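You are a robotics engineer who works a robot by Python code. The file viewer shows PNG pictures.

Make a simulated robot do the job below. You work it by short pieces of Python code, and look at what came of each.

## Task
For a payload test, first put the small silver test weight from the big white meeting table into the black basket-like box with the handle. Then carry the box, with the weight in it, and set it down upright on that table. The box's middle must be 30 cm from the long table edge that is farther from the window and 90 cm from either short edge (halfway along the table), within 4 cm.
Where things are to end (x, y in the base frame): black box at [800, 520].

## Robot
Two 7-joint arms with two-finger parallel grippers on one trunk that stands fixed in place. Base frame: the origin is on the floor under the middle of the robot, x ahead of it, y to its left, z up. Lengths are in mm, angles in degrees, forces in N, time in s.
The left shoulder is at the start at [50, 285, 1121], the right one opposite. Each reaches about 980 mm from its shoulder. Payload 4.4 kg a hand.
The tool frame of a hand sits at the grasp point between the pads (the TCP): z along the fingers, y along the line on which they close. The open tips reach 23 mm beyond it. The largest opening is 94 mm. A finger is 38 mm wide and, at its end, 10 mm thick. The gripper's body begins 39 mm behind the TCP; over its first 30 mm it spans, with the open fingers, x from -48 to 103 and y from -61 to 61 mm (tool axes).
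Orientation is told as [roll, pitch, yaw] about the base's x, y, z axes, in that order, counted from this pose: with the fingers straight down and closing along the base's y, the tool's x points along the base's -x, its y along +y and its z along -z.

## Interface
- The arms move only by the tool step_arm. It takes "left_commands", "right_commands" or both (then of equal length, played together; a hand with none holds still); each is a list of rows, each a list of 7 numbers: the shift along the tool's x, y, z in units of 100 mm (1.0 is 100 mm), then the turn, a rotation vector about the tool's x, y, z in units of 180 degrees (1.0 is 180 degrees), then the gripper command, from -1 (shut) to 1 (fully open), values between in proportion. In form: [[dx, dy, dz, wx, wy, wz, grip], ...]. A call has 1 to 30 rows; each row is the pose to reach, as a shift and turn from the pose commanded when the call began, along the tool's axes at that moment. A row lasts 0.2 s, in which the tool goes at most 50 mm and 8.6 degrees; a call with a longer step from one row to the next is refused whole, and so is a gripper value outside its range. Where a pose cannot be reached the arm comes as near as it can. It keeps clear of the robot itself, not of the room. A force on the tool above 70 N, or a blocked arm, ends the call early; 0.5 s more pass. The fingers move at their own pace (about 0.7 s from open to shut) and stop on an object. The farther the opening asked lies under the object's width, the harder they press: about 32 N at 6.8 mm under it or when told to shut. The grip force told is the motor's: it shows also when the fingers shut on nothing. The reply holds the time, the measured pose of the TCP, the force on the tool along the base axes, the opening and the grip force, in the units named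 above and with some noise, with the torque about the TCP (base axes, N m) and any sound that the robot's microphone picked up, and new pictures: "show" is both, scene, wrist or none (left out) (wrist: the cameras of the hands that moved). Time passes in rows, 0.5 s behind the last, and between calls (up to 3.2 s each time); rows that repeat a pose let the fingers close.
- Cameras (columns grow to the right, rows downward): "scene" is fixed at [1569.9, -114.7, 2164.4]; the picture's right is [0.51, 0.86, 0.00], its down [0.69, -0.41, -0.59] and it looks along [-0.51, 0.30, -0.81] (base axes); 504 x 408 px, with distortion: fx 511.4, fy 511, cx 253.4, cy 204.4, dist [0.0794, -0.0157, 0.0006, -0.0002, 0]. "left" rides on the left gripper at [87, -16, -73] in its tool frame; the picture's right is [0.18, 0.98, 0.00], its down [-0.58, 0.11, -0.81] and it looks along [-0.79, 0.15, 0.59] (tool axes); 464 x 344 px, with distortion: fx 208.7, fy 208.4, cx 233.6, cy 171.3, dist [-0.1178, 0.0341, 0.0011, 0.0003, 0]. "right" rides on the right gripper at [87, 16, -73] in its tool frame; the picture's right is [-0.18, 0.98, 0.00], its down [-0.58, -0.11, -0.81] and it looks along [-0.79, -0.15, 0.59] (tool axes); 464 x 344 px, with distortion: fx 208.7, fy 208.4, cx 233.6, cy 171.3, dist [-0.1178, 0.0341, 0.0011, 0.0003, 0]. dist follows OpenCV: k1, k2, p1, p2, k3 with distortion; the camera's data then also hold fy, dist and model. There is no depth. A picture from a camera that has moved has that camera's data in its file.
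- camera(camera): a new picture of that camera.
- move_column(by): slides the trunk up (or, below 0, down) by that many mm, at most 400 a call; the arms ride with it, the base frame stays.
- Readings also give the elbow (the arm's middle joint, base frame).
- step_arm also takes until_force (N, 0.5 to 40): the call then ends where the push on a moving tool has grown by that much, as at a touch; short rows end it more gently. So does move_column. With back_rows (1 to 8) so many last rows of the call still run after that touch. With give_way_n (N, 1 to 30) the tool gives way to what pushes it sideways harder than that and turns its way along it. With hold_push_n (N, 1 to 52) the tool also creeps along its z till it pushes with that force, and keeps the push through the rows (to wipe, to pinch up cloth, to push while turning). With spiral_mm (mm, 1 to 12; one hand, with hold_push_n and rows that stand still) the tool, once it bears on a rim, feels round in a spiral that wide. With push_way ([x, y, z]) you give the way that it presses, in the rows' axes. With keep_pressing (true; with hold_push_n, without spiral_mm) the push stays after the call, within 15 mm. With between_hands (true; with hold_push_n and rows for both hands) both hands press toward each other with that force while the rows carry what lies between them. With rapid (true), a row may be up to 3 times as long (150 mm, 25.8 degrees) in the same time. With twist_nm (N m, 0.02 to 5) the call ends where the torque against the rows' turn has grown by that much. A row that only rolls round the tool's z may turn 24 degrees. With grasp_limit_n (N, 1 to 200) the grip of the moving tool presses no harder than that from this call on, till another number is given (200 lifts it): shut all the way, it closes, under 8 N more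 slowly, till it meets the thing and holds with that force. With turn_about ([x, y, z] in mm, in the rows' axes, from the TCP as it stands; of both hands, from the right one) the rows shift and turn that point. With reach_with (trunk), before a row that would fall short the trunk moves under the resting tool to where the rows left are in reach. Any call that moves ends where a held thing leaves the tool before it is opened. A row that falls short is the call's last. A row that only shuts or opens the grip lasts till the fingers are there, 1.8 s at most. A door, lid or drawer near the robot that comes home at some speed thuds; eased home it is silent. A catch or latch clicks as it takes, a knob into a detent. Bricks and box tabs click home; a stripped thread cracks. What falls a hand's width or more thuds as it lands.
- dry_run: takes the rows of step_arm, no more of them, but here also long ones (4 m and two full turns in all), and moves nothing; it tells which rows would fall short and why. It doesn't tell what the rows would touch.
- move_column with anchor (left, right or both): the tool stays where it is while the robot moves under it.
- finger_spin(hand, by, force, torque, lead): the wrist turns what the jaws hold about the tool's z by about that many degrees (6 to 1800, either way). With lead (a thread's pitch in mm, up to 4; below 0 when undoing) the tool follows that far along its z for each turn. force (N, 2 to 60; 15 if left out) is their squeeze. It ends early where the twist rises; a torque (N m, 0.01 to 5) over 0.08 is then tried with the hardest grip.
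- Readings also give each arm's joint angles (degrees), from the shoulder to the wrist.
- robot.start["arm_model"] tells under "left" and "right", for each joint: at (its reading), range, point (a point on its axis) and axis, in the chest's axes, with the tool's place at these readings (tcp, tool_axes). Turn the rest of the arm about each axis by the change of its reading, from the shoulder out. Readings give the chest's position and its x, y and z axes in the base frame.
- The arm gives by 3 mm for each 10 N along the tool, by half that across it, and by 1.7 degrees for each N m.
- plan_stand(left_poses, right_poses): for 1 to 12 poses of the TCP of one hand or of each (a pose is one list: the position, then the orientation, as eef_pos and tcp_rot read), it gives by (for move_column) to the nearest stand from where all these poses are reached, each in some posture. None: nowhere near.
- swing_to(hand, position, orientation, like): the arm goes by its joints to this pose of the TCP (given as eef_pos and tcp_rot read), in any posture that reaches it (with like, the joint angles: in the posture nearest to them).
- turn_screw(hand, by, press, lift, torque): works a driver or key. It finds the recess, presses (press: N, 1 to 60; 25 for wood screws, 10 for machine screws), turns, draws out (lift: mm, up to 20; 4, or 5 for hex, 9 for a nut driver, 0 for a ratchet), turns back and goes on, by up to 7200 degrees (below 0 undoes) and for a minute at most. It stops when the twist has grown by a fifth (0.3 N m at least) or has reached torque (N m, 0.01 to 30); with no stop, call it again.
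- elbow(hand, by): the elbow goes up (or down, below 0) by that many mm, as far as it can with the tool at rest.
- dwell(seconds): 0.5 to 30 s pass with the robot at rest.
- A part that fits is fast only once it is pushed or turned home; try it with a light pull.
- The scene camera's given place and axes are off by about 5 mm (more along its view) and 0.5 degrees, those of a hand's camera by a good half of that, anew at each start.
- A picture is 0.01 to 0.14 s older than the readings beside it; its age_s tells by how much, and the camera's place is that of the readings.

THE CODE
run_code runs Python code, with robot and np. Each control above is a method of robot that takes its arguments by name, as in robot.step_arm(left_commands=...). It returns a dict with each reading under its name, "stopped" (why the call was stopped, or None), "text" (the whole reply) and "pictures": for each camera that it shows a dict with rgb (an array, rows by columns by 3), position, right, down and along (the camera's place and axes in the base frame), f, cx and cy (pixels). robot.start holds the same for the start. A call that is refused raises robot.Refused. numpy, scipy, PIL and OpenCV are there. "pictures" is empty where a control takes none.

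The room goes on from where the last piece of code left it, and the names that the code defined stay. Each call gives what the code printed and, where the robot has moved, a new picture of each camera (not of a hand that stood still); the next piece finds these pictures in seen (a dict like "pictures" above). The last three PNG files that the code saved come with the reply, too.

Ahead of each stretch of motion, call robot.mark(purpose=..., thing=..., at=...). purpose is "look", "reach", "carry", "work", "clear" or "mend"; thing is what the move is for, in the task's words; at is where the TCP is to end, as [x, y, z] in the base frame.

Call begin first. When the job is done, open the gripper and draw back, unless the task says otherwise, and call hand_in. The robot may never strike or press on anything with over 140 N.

Request:
begin()

```text
The code runs in /workdir/runs/start0.
time: 0.0
left_eef_pos: [457.2, 481.3, 1223.0]
left_tcp_rot: [-0.1, 0.0, 0.0]
left_contact_force: [0.0, -0.3, 0.2]
left_torque: [0.02, -0.02, 0.0]
left_opening: 93.9
left_grasp_force: 0.0
left_joint angles: [130.2, 73.4, -98.5, 106.5, 110.6, -115.2, 36.9]
left_elbow: [157.9, 680.8, 1209.1]
right_eef_pos: [509.7, 42.8, 1242.7]
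right_tcp_rot: [0.0, -0.1, 0.0]
right_contact_force: [-0.3, 0.2, 0.5]
right_torque: [-0.01, 0.0, 0.01]
right_opening: 94.2
right_grasp_force: 0.0
right_joint angles: [104.3, 6.4, -66.9, 84.9, -76.7, 115.2, -95.6]
right_elbow: [455.5, -314.4, 1232.5]
trunk travel left (down, up): [-200.0, 363.0]
chest position: [0.4, 0.3, 1119.4]
chest axes: [[1.0, 0.0, 0.0], [0.0, 1.0, 0.0], [0.0, 0.0, 1.0]]
at 0 s; pictures: scene, right, left
```

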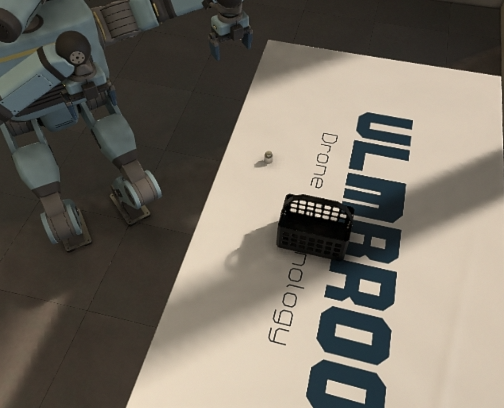

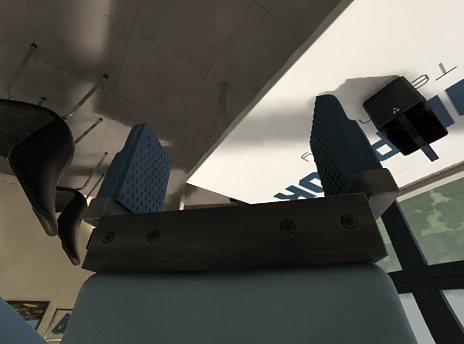

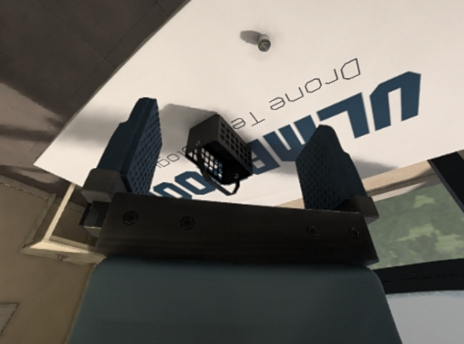

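```python
import cv2, json
from PIL import Image
S=robot.start
print(S.keys())
for k,p in S['pictures'].items():
    print(k,{a:(b if a!='rgb' else b.shape) for a,b in p.items()})
print(S['arm_model'])
def save(p,name,box=None,s=3):
    im=p['rgb'] if isinstance(p,dict) else p
    if box: im=im[box[1]:box[3],box[0]:box[2]]
    Image.fromarray(cv2.resize(im,None,fx=s,fy=s,interpolation=cv2.INTER_CUBIC)).save(name)
P0=S['pictures']
save(P0['scene'],'a.png',s=3)
save(P0['left'],'b.png',s=3)
save(P0['right'],'c.png',s=3)
```

```text
dict_keys(['stopped', 'text', 'time', 'left_eef_pos', 'left_tcp_rot', 'left_contact_force', 'left_torque', 'left_opening', 'left_grasp_force', 'left_joint angles', 'left_elbow', 'right_eef_pos', 'right_tcp_rot', 'right_contact_force', 'right_torque', 'right_opening', 'right_grasp_force', 'right_joint angles', 'right_elbow', 'trunk travel left (down, up)', 'chest position', 'chest axes', 'pictures', 'arm_model'])
scene {'position': array([1569.9, -114.7, 2164.4]), 'right': array([0.5072, 0.8618, 0.    ]), 'down': array([ 0.6947, -0.4088, -0.5919]), 'along': array([-0.5101,  0.3002, -0.806 ]), 'f': 511.4, 'cx': 253.4, 'cy': 204.4, 'fy': 511.0, 'dist': array([ 0.0794, -0.0157,  0.0006, -0.0002,  0.    ]), 'model': 'radial', 'age_s': 0.056, 'rgb': (408, 504, 3)}
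right {'position': array([ 422.8,   60.4, 1316.6]), 'right': array([ 0.1836,  0.983 , -0.0011]), 'down': array([ 0.5831, -0.1081,  0.8052]), 'along': array([ 0.7913, -0.1485, -0.5932]), 'f': 208.7, 'cx': 233.6, 'cy': 171.3, 'fy': 208.4, 'dist': array([-0.1178,  0.0341,  0.0011,  0.0003,  0.    ]), 'model': 'radial', 'age_s': 0.025, 'rgb': (344, 464, 3)}
left {'position': array([ 371. ,  465.3, 1297. ]), 'right': array([-0.1843,  0.9829, -0.    ]), 'down': array([0.5817, 0.1091, 0.8061]), 'along': array([ 0.7922,  0.1485, -0.5918]), 'f': 208.7, 'cx': 233.6, 'cy': 171.3, 'fy': 208.4, 'dist': array([-0.1178,  0.0341,  0.0011,  0.0003,  0.    ]), 'model': 'radial', 'age_s': 0.05, 'rgb': (344, 464, 3)}
{'left': {'at': [130.18, 73.39, -98.54, 106.48, 110.57, -115.17, 36.85], 'range': [[-66.0, 170.0], [-23.0, 147.0], [-147.0, 147.0], [2.0, 144.0], [-164.0, 164.0], [-115.0, 115.0], [-172.0, 172.0]], 'point': [[50.0, 209.4, 0.0], [50.0, 285.0, 0.0], [77.5, 405.7, 23.2], [158.1, 681.8, 87.4], [259.6, 629.1, 148.2], [456.6, 481.5, 263.9], [456.6, 481.5, 208.9]], 'axis': [[0.0, -1.0, 0.0], [-0.6452, 0.0, 0.764], [-0.2184, -0.9583, -0.1844], [0.5293, 0.0424, -0.8474], [-0.7242, 0.5428, -0.4252], [-0.5997, -0.8002, 0.0], [0.0, -0.0001, 1.0]], 'slides': [False, False, False, False, False, False, False], 'tcp': [456.6, 481.5, 101.9], 'tool_axes': [[-1.0, 0.0, 0.0], [0.0, 1.0, 0.0001], [0.0, 0.0001, -1.0]]}, 'right': {'at': [104.28, 6.4, -66.94, 84.87, -76.72, 115.16, -95.64], 'range': [[-66.0, 170.0], [-23.0, 147.0], [-147.0, 147.0], [2.0, 144.0], [-164.0, 164.0], [-115.0, 115.0], [-172.0, 172.0]], 'point': [[50.0, -209.4, 0.0], [50.0, -285.0, 0.0], [171.3, -299.0, 30.9], [454.5, -313.5, 111.0], [485.1, -202.1, 169.6], [509.3, 42.9, 285.3], [509.3, 42.9, 230.3]], 'axis': [[0.0, -1.0, 0.0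], [0.2466, 0.0, -0.9691], [0.9631, -0.1114, 0.2451], [-0.2692, -0.3893, 0.8809], [0.0889, 0.9007, 0.4252], [-0.9952, 0.0982, 0.0001], [-0.0001, 0.0, -1.0]], 'slides': [False, False, False, False, False, False, False], 'tcp': [509.3, 42.9, 123.3], 'tool_axes': [[-1.0, -0.0001, 0.0001], [-0.0001, 1.0, 0.0], [-0.0001, 0.0, -1.0]]}}
at 0 s; pictures: a.png, b.png, c.png
```

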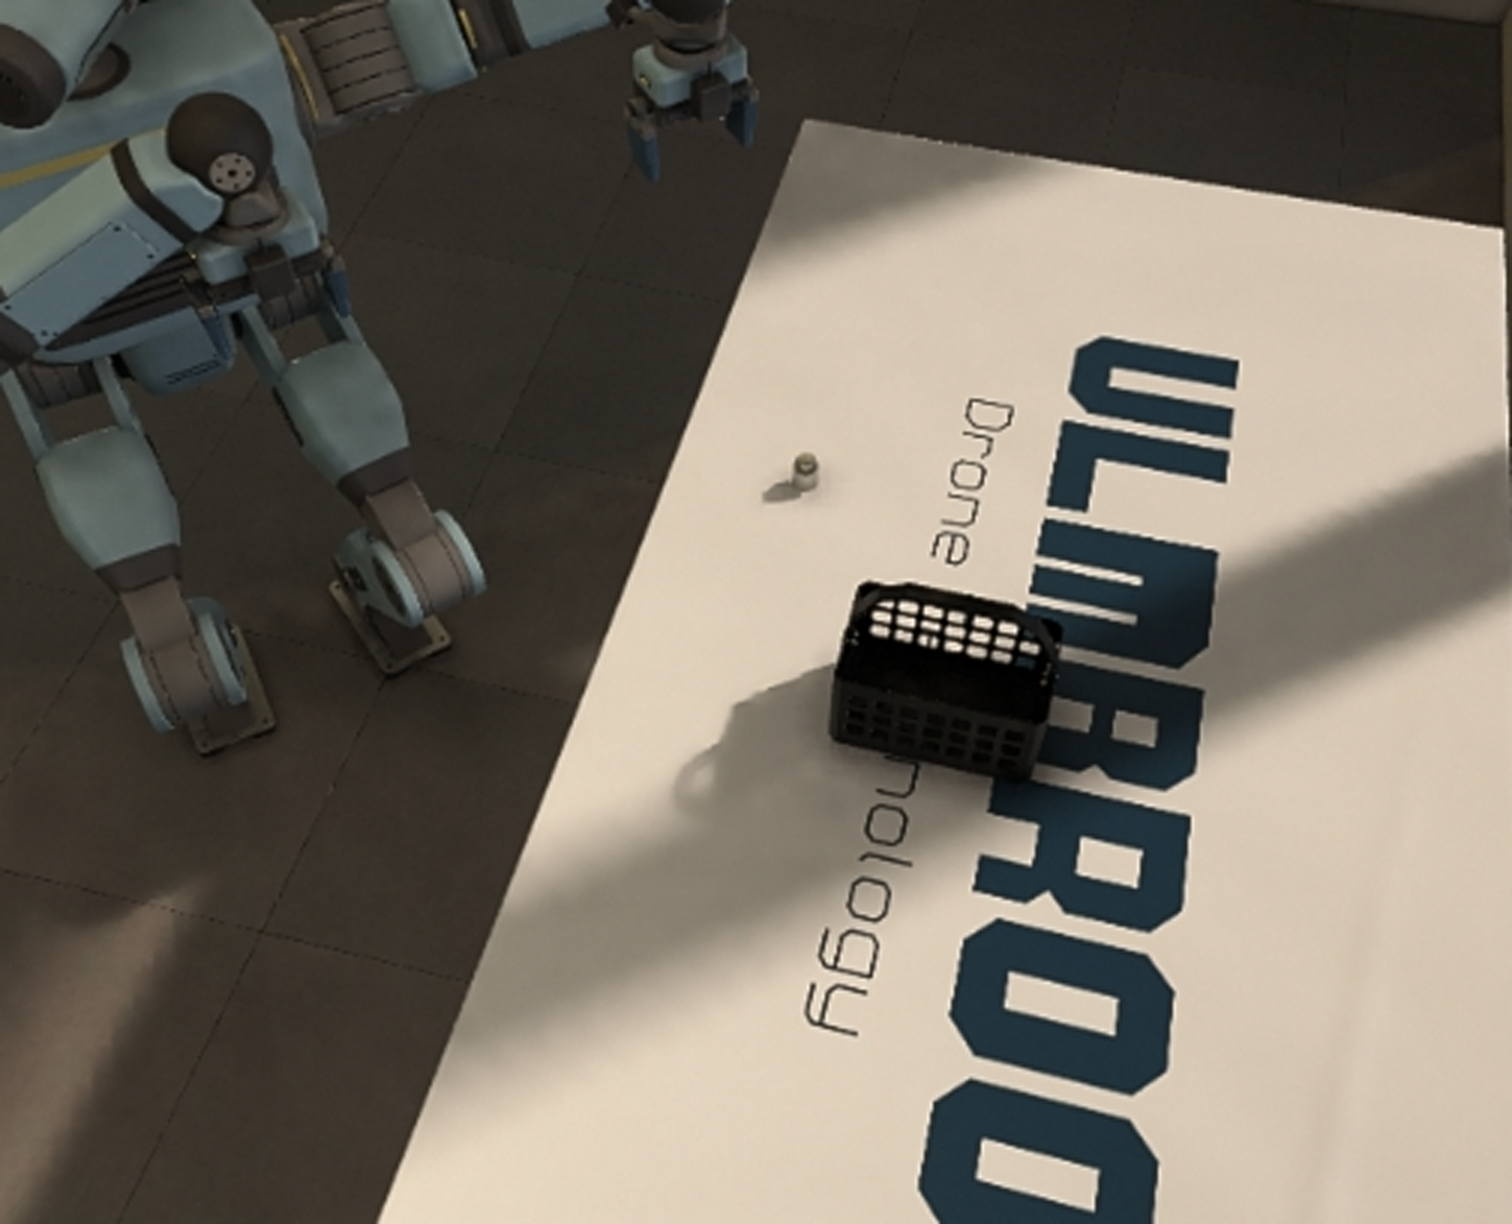

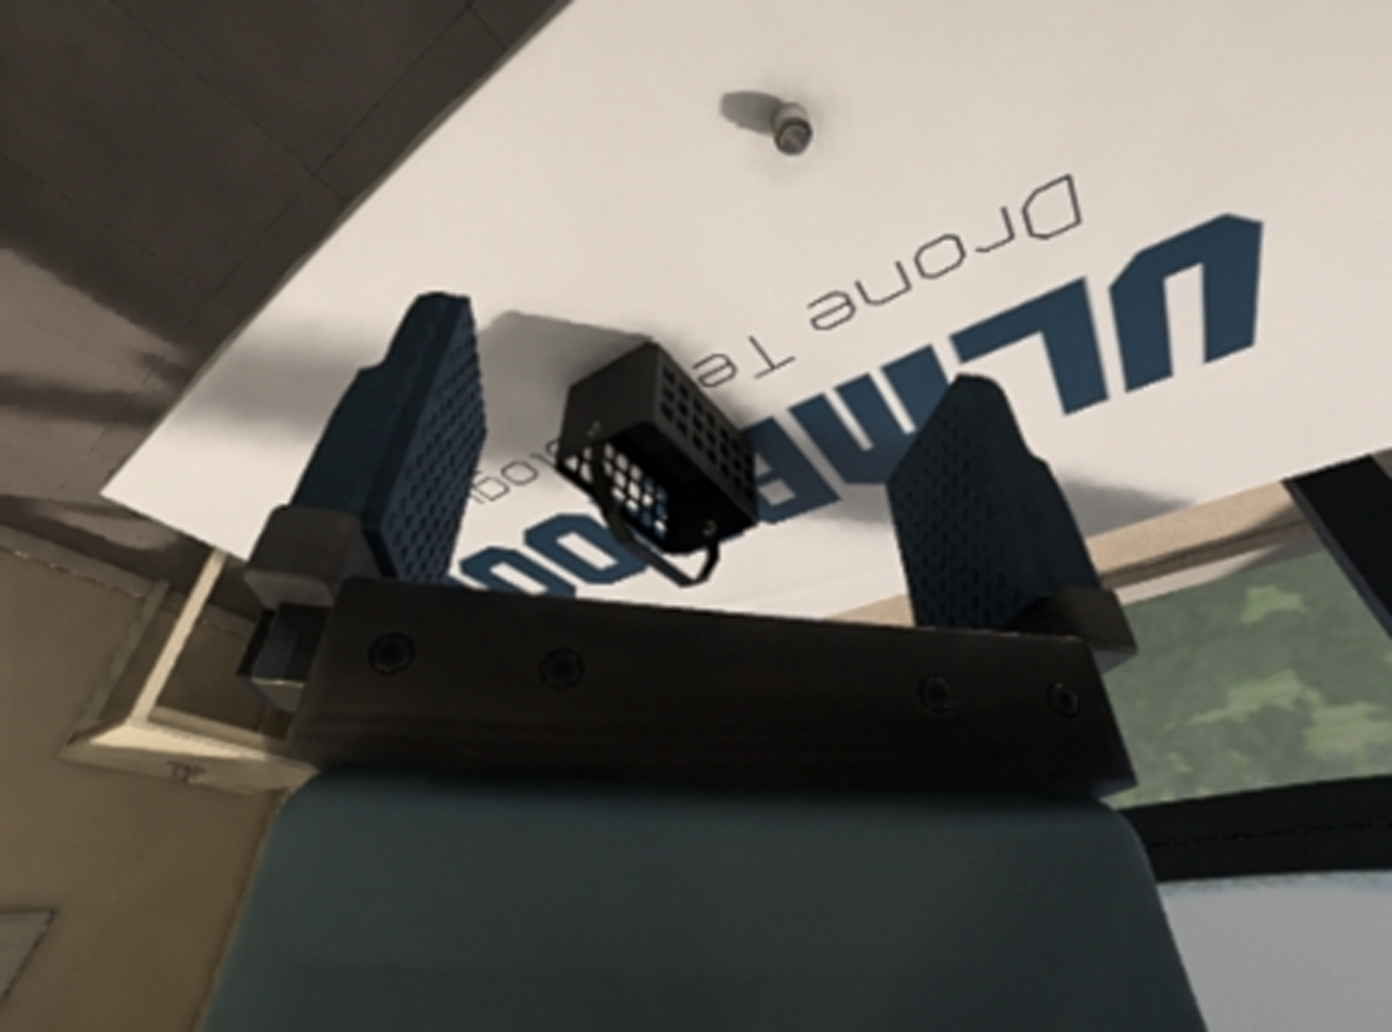

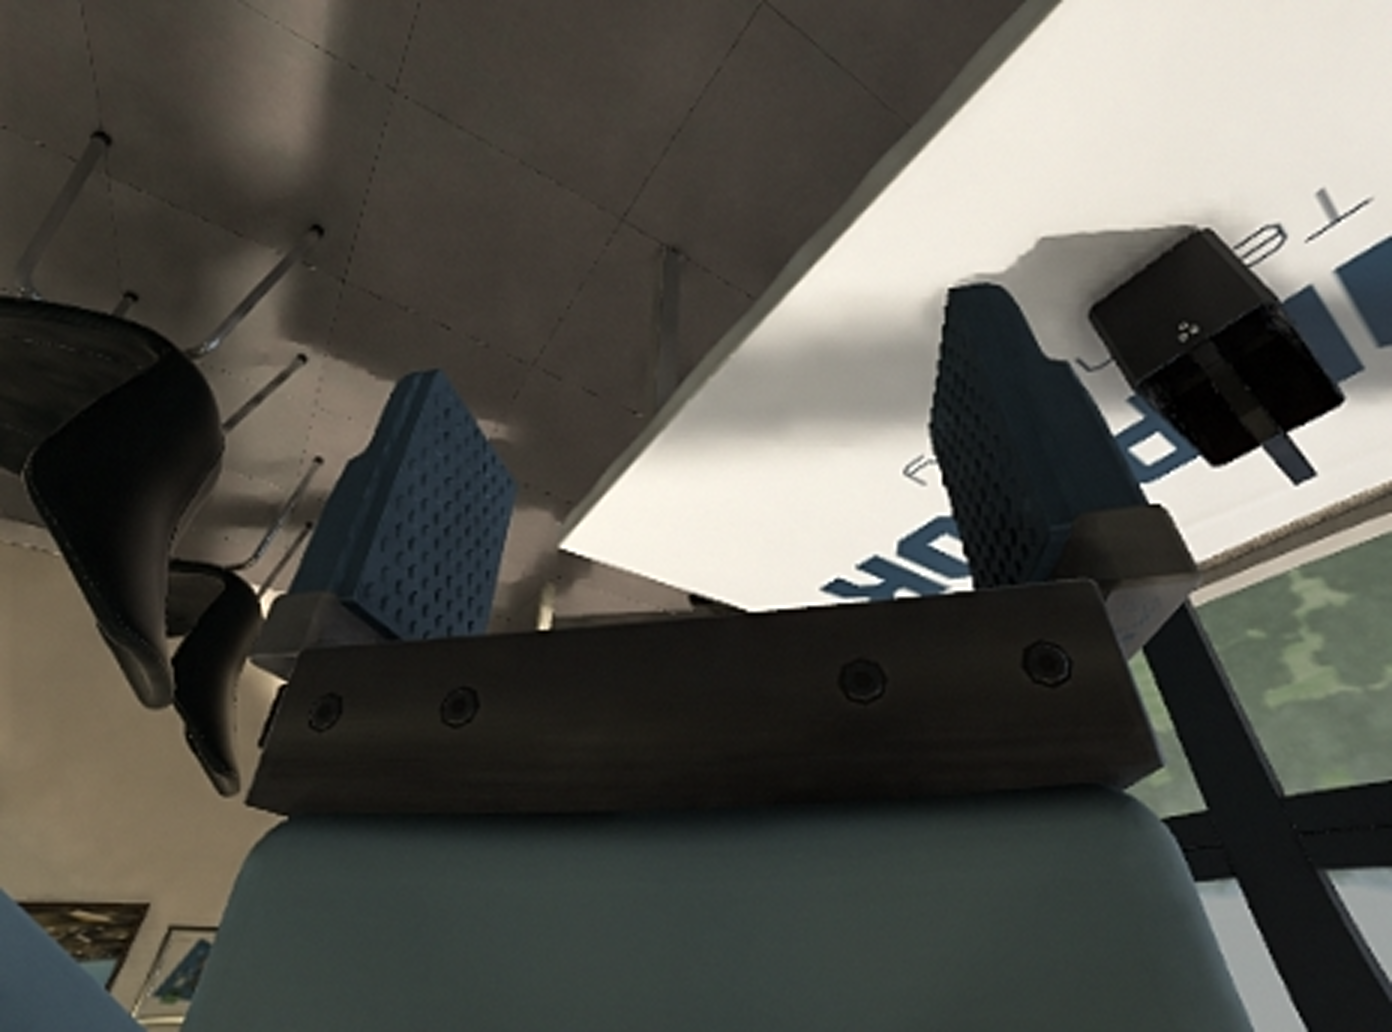

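```python
def Kof(p): return np.array([[p['f'],0,p['cx']],[0,p['fy'],p['cy']],[0,0,1.]])
def Rof(p):
    R=np.array([p['right'],p['down'],p['along']],float)
    u,s,v=np.linalg.svd(R); return u@v
def ray(p,uv):
    n=cv2.undistortPointsIter(np.array([[uv]],float),Kof(p),np.array(p['dist'],float),None,None,(3,100,1e-9))[0,0]
    d=Rof(p).T@np.array([n[0],n[1],1]); return np.array(p['position'],float),d/np.linalg.norm(d)
def proj(p,X):
    X=np.atleast_2d(np.array(X,float)); c=(X-p['position'])@Rof(p).T
    return cv2.projectPoints(c,np.zeros(3),np.zeros(3),Kof(p),np.array(p['dist'],float))[0][:,0]
def onz(p,uv,z):
    o,d=ray(p,uv); return o+d*(z-o[2])/d[2]
def tri(obs):
    A=np.zeros((3,3));b=np.zeros(3);rs=[ray(p,uv) for p,uv in obs]
    for o,d in rs:
        M=np.eye(3)-np.outer(d,d);A+=M;b+=M@o
    X=np.linalg.solve(A,b)
    return X.round(1),[round(float(np.linalg.norm(np.cross(X-o,d))),1) for o,d in rs]
def u3(x,y,s=3,box=(0,0)): return ((x+.5)/s-.5+box[0],(y+.5)/s-.5+box[1])
sc,L,Rr=P0['scene'],P0['left'],P0['right']
print('weight top',tri([(sc,u3(806,463)),(L,u3(793,135))]))
print('U corner',tri([(sc,u3(1239,361)),(L,u3(1254,345))]))
print('U corner2',tri([(sc,u3(1231,438)),(L,u3(1127,392))]))
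print('L corner',tri([(sc,u3(1061,423)),(L,u3(1086,277))]))
print('table corner',tri([(Rr,u3(559,547)),(L,u3(101,492))]))
def zoom(p,name,box,s,gamma=1.0,marks=None):
    im=p['rgb'][box[1]:box[3],box[0]:box[2]].astype(float)/255
    im=(255*im**gamma).astype(np.uint8)
    im=cv2.resize(im,None,fx=s,fy=s,interpolation=cv2.INTER_CUBIC)
    if marks is not None:
        for q in proj(p,marks):
            cv2.circle(im,(int(round((q[0]-box[0]+.5)*s-.5)),int(round((q[1]-box[1]+.5)*s-.5))),3,(255,0,0),-1)
    Image.fromarray(im).save(name)
zoom(sc,'a.png',(250,135,370,275),9,0.5)
zoom(L,'b.png',(170,100,270,210),10,0.5)
zoom(Rr,'c.png',(350,60,460,175),10,0.5)
```

```text
weight top (array([544. , 559.5, 803.5]), [8.1, 8.1])
U corner (array([ 649.7, 1133.1,  770.8]), [2.7, 2.7])
U corner2 (array([ 745. , 1040.5,  767.6]), [3.0, 3.0])
L corner (array([619.5, 881.6, 771.3]), [7.9, 7.9])
table corner (array([1240.1, -338.9,  735.3]), [2.5, 2.5])
at 0 s; pictures: a.png, b.png, c.png
```

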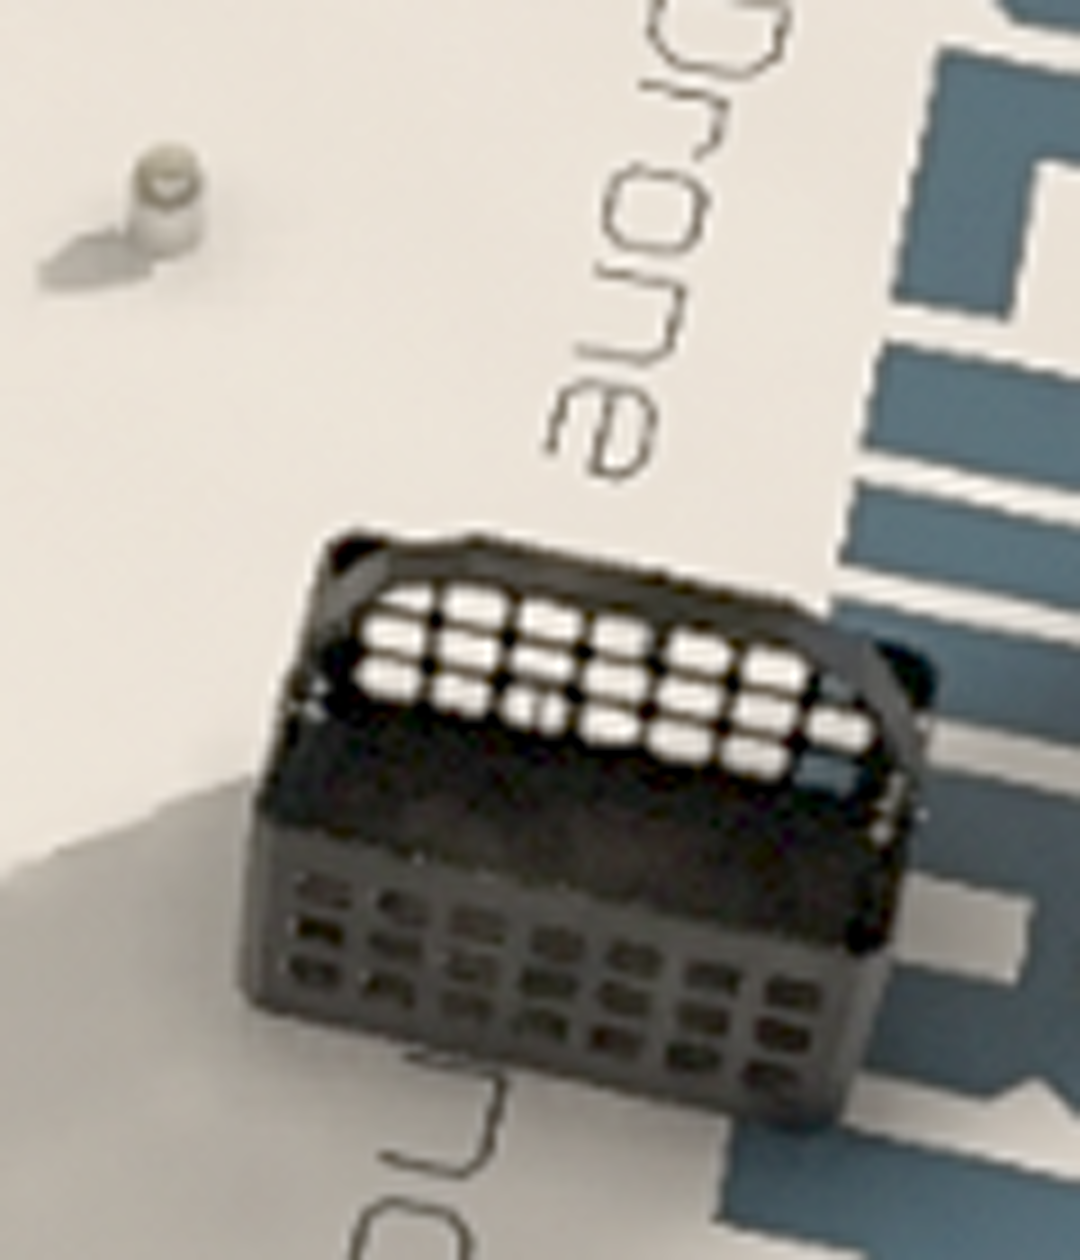

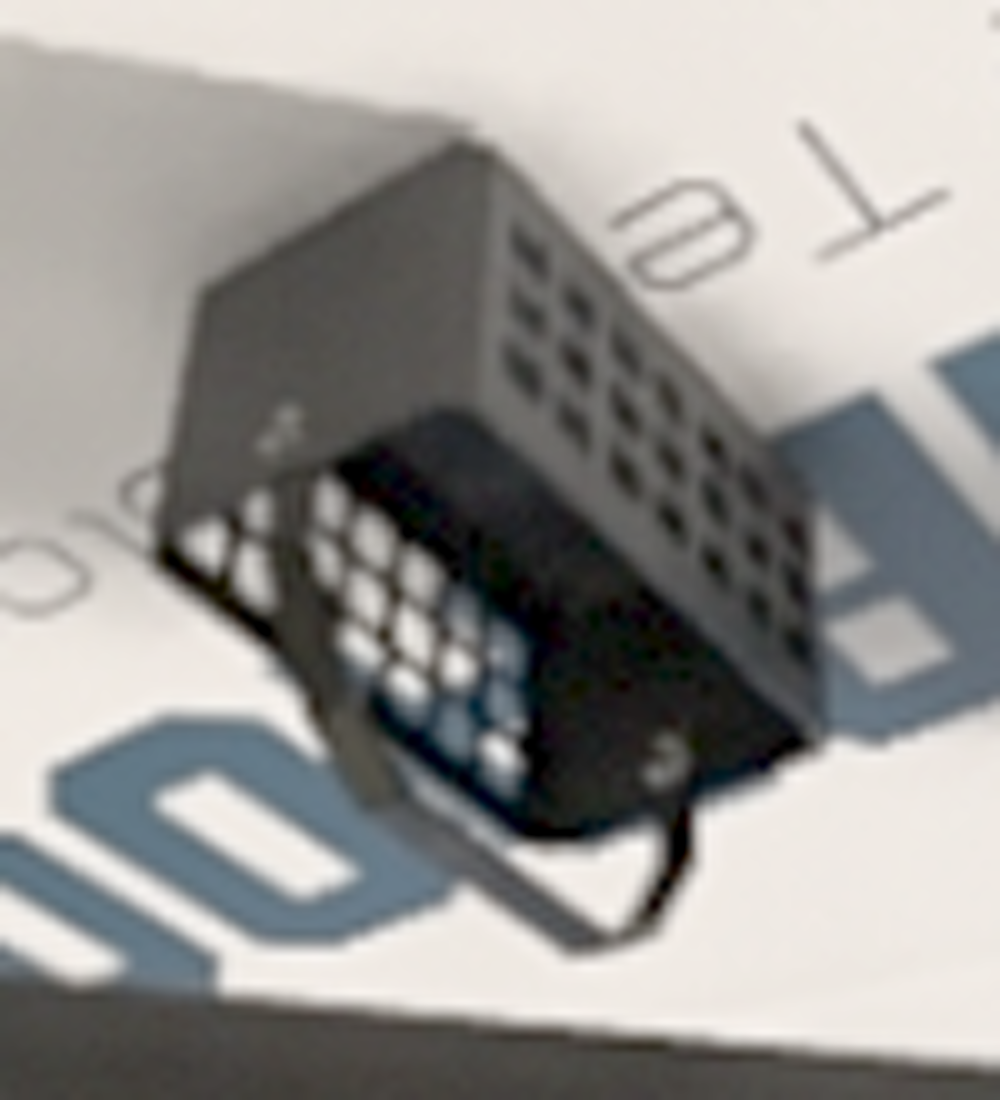

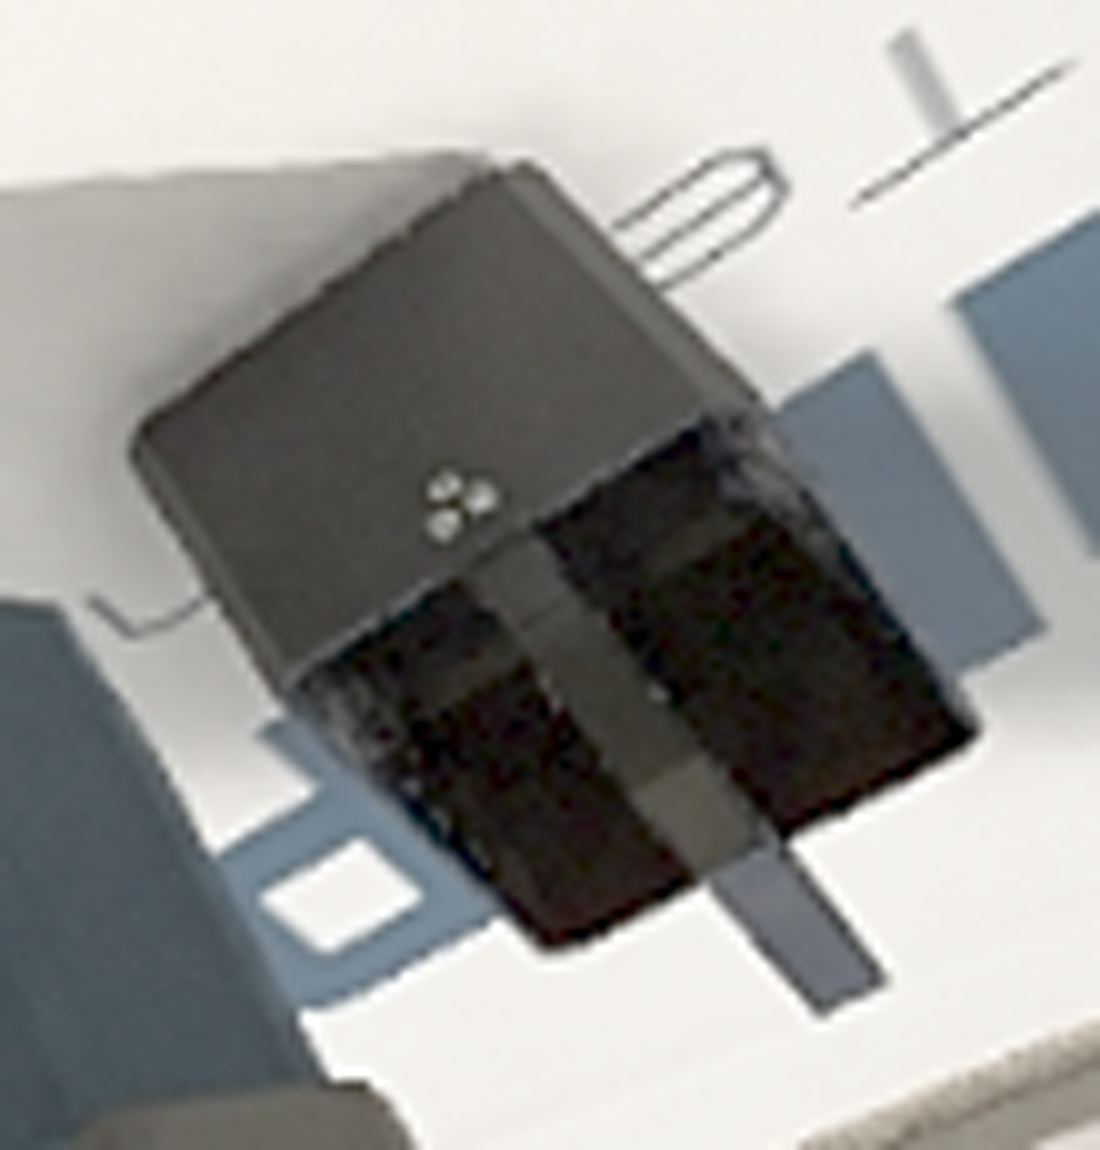

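```python
def avgcam(name,n=6):
    ps=[robot.camera(camera=name)['pictures'][name] for _ in range(n)]
    p=dict(ps[-1]); p['rgb']=np.mean([q['rgb'].astype(float) for q in ps],0).round().astype(np.uint8)
    for k in ('position','right','down','along'): p[k]=np.mean([q[k] for q in ps],0)
    return p
sc,L,Rr=avgcam('scene'),avgcam('left'),avgcam('right')
zs=lambda x,y:u3(x,y,9,(250,135)); zl=lambda x,y:u3(x,y,10,(170,100)); zr=lambda x,y:u3(x,y,10,(350,60))
F={'rivet':[(L,zl(283,428)),(Rr,zr(458,505))],
'rim near -':[(sc,zs(258,810)),(L,zl(160,550)),(Rr,zr(285,690))],
'rim near +':[(sc,zs(340,535)),(L,zl(470,410)),(Rr,zr(735,405))],
'rim far +':[(sc,zs(935,660)),(L,zl(820,745)),(Rr,zr(980,735))],
'rim far -':[(sc,zs(880,955)),(L,zl(550,840)),(Rr,zr(550,950))],
'bot near -':[(sc,zs(245,1000)),(L,zl(203,292)),(Rr,zr(130,445))],
'bot near +':[(L,zl(475,135)),(Rr,zr(520,160))],
'h near +':[(sc,zs(478,538)),(L,zl(405,790)),(Rr,zr(778,840))],
'h far +':[(sc,zs(795,603)),(L,zl(610,935)),(Rr,zr(887,985))],
'h near -':[(L,zl(370,805)),(Rr,zr(708,880))],
'h far -':[(L,zl(570,952)),(Rr,zr(822,1018))],
'T':[(L,zl(880,228)),(Rr,zr(955,135))],
'Bc':[(L,zl(875,390)),(Rr,zr(872,350))],
}
for k,o in F.items(): print(k,tri(o))
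zoom(sc,'a.png',(240,25,504,250),5,0.8)
zoom(L,'b.png',(220,10,440,190),6,0.8)
zoom(L,'c.png',(230,20,290,65),18,1)
print(L['position'],Rr['position'])
```

```text
rivet (array([833.7, 442.7, 857.5]), [0.5, 0.5])
rim near - (array([866.6, 397.8, 883.7]), [10.0, 11.9, 5.2])
rim near + (array([783.3, 483.2, 886.1]), [9.5, 12.2, 4.2])
rim far + (array([926.5, 627. , 882.5]), [4.4, 5.3, 1.0])
rim far - (array([1013.4,  542.8,  877.9]), [6.4, 8.9, 5.0])
bot near - (array([868.2, 396.7, 766.9]), [10.1, 11.0, 4.3])
bot near + (array([791.4, 490.7, 759.3]), [0.9, 0.9])
h near + (array([855.3, 482.1, 968.4]), [7.3, 7.2, 2.2])
h far + (array([928.3, 554.1, 966.4]), [4.9, 5.9, 2.9])
h near - (array([880.9, 480.8, 960.2]), [1.3, 1.3])
h far - (array([953.5, 551.3, 960.1]), [0.7, 0.7])
T (array([812.4, 630.5, 747.3]), [2.5, 2.5])
Bc (array([887.2, 649.5, 748. ]), [1.9, 1.9])
[ 371.   465.3 1297. ] [ 422.8   60.4 1316.6]
at 0 s; pictures: a.png, b.png, c.png
```

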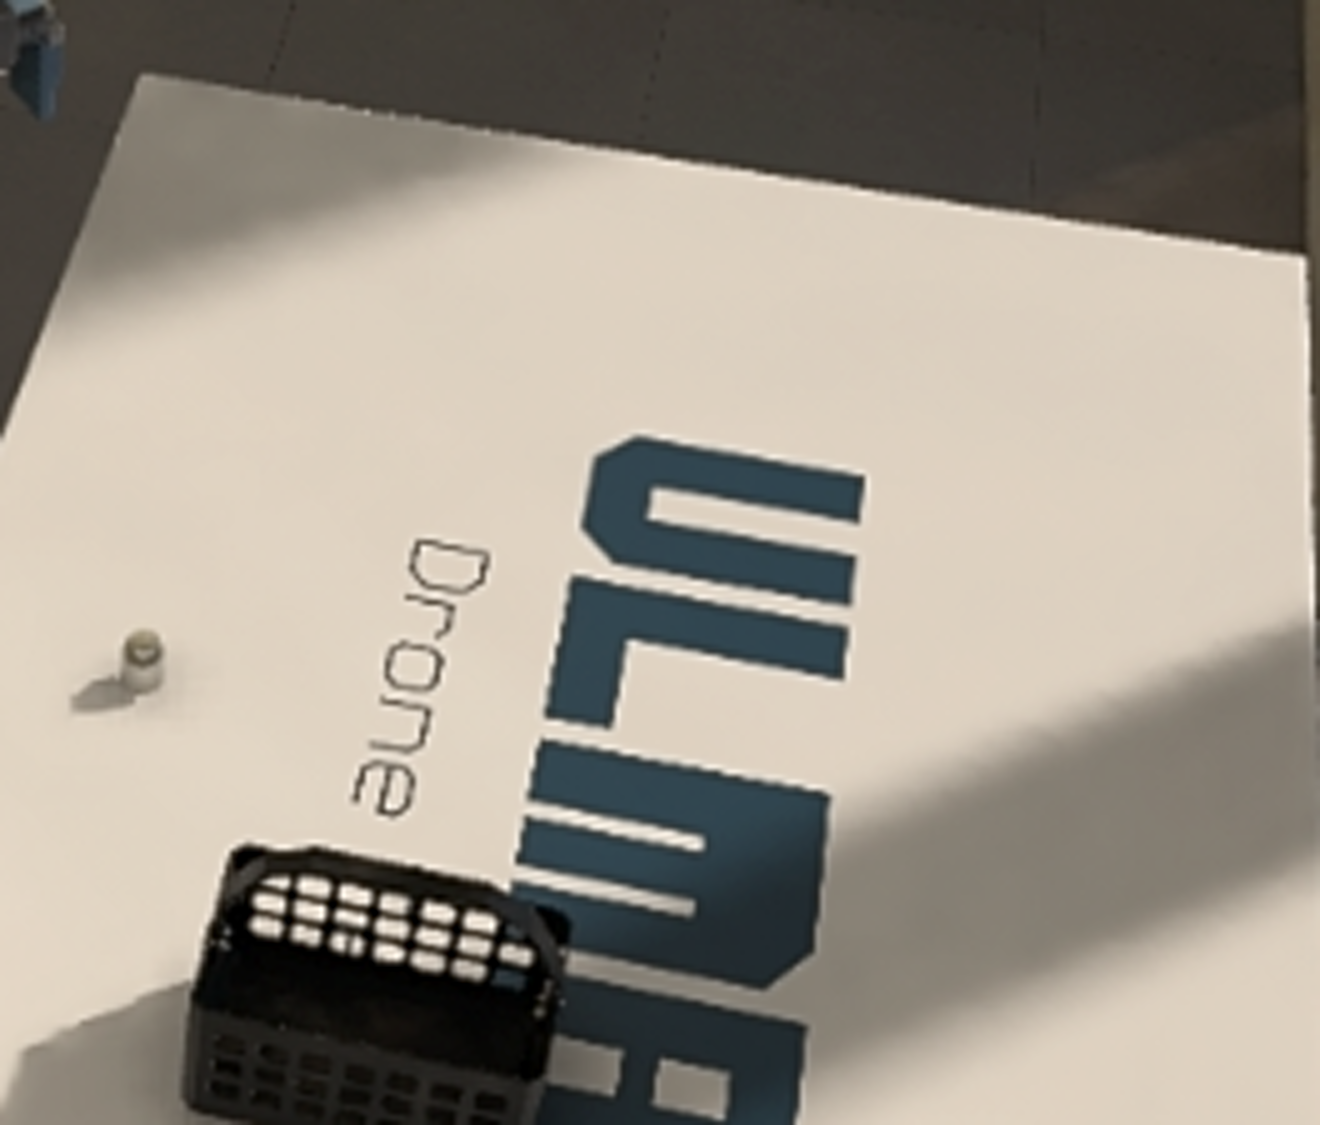

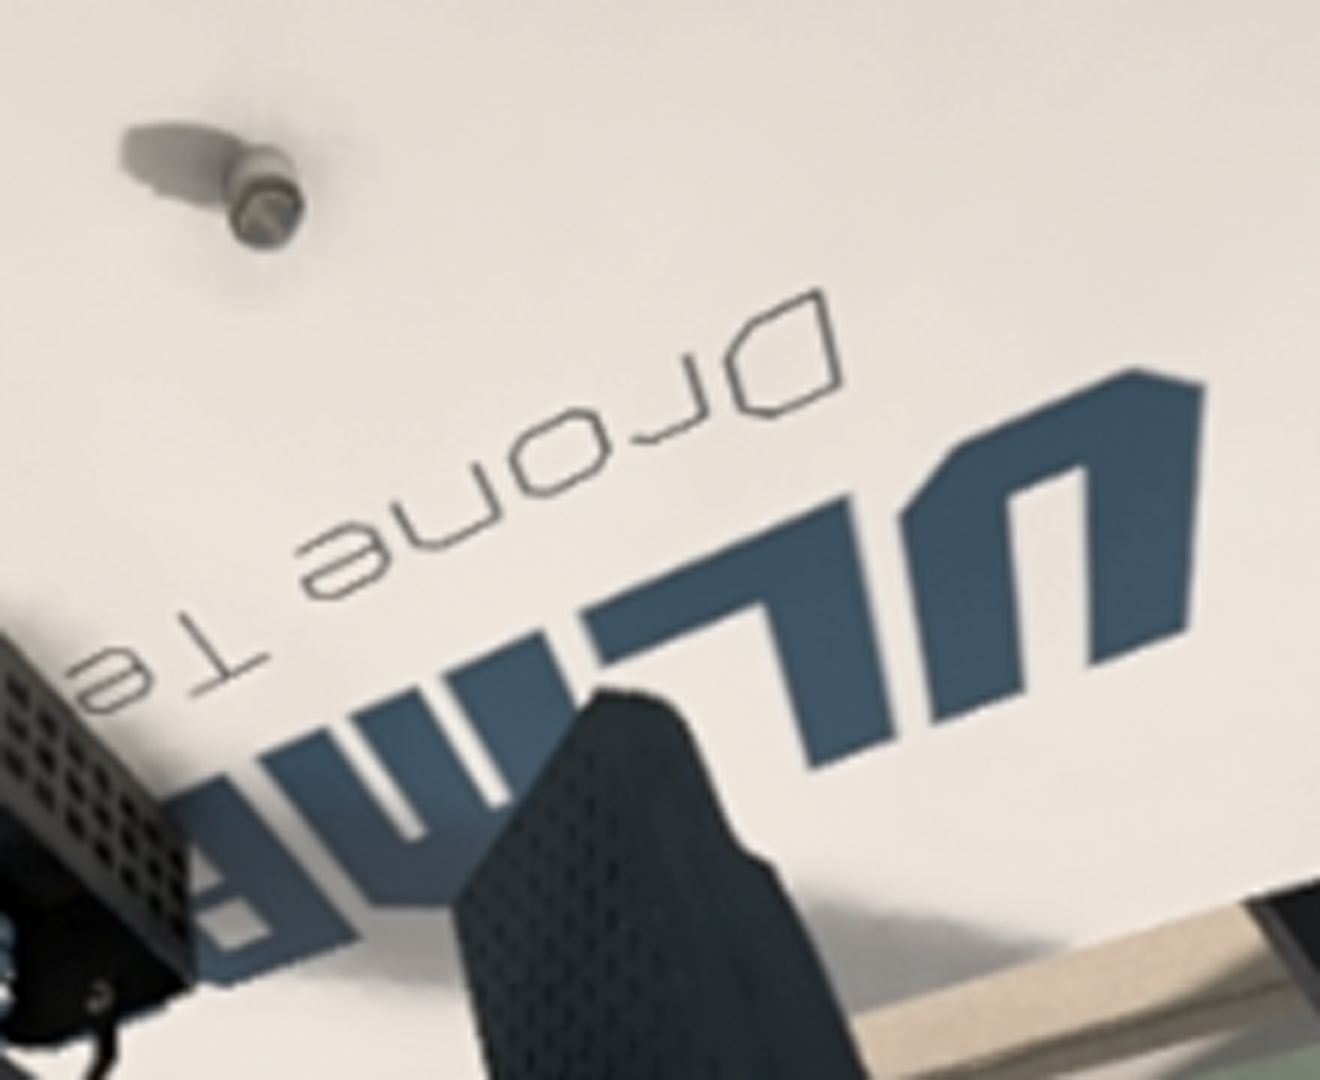

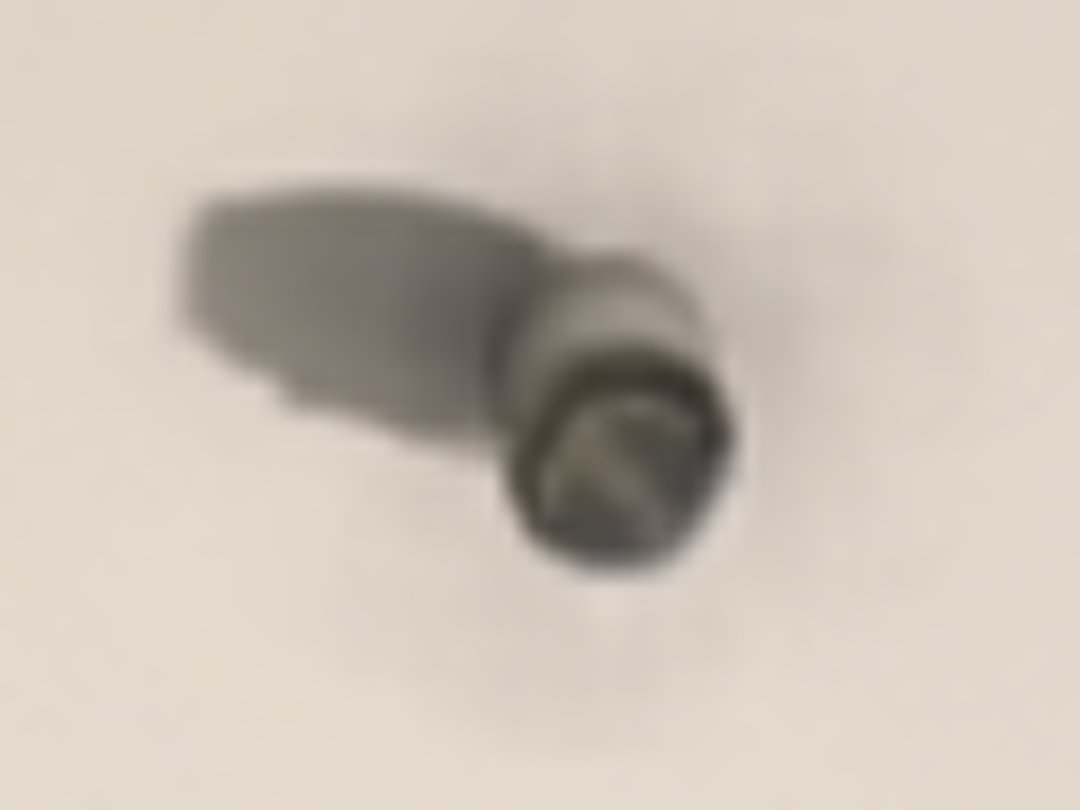

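```python
from scipy.optimize import least_squares
from scipy.spatial.transform import Rotation as Rot
a5=lambda x,y:u3(x,y,5,(240,25)); b6=lambda x,y:u3(x,y,6,(220,10))
pairs=[((865,477),(1187,629)),((858,523),(1089,666)),((856,557),(1025,690)),((850,606),(932,726)),((651,487),(1086,464)),((647,520),(1007,497)),((640,435),(1205,385)),((595,458),(1134,367)),((581,527),(957,445)),((615,563),(898,516)),((572,575),(849,492)),((849,629),(896,738)),((843,681),(809,772)),((626,638),(764,602)),((545,717),(579,611)),((611,728),(604,665)),((540,739),(542,628)),((527,797),(441,674)),((524,815),(419,686)),((515,863),(351,717)),((418,540),(820,290)),((490,553),(842,385)),((806,1025),(361,938))]
zoom(Rr,'a.png',(260,50,464,215),6,0.8)
zoom(sc,'b.png',(230,200,430,408),6,0.8)
zoom(L,'c.png',(20,100,260,215),6,0.8)
```

```text
at 0 s; pictures: a.png, b.png, c.png
```

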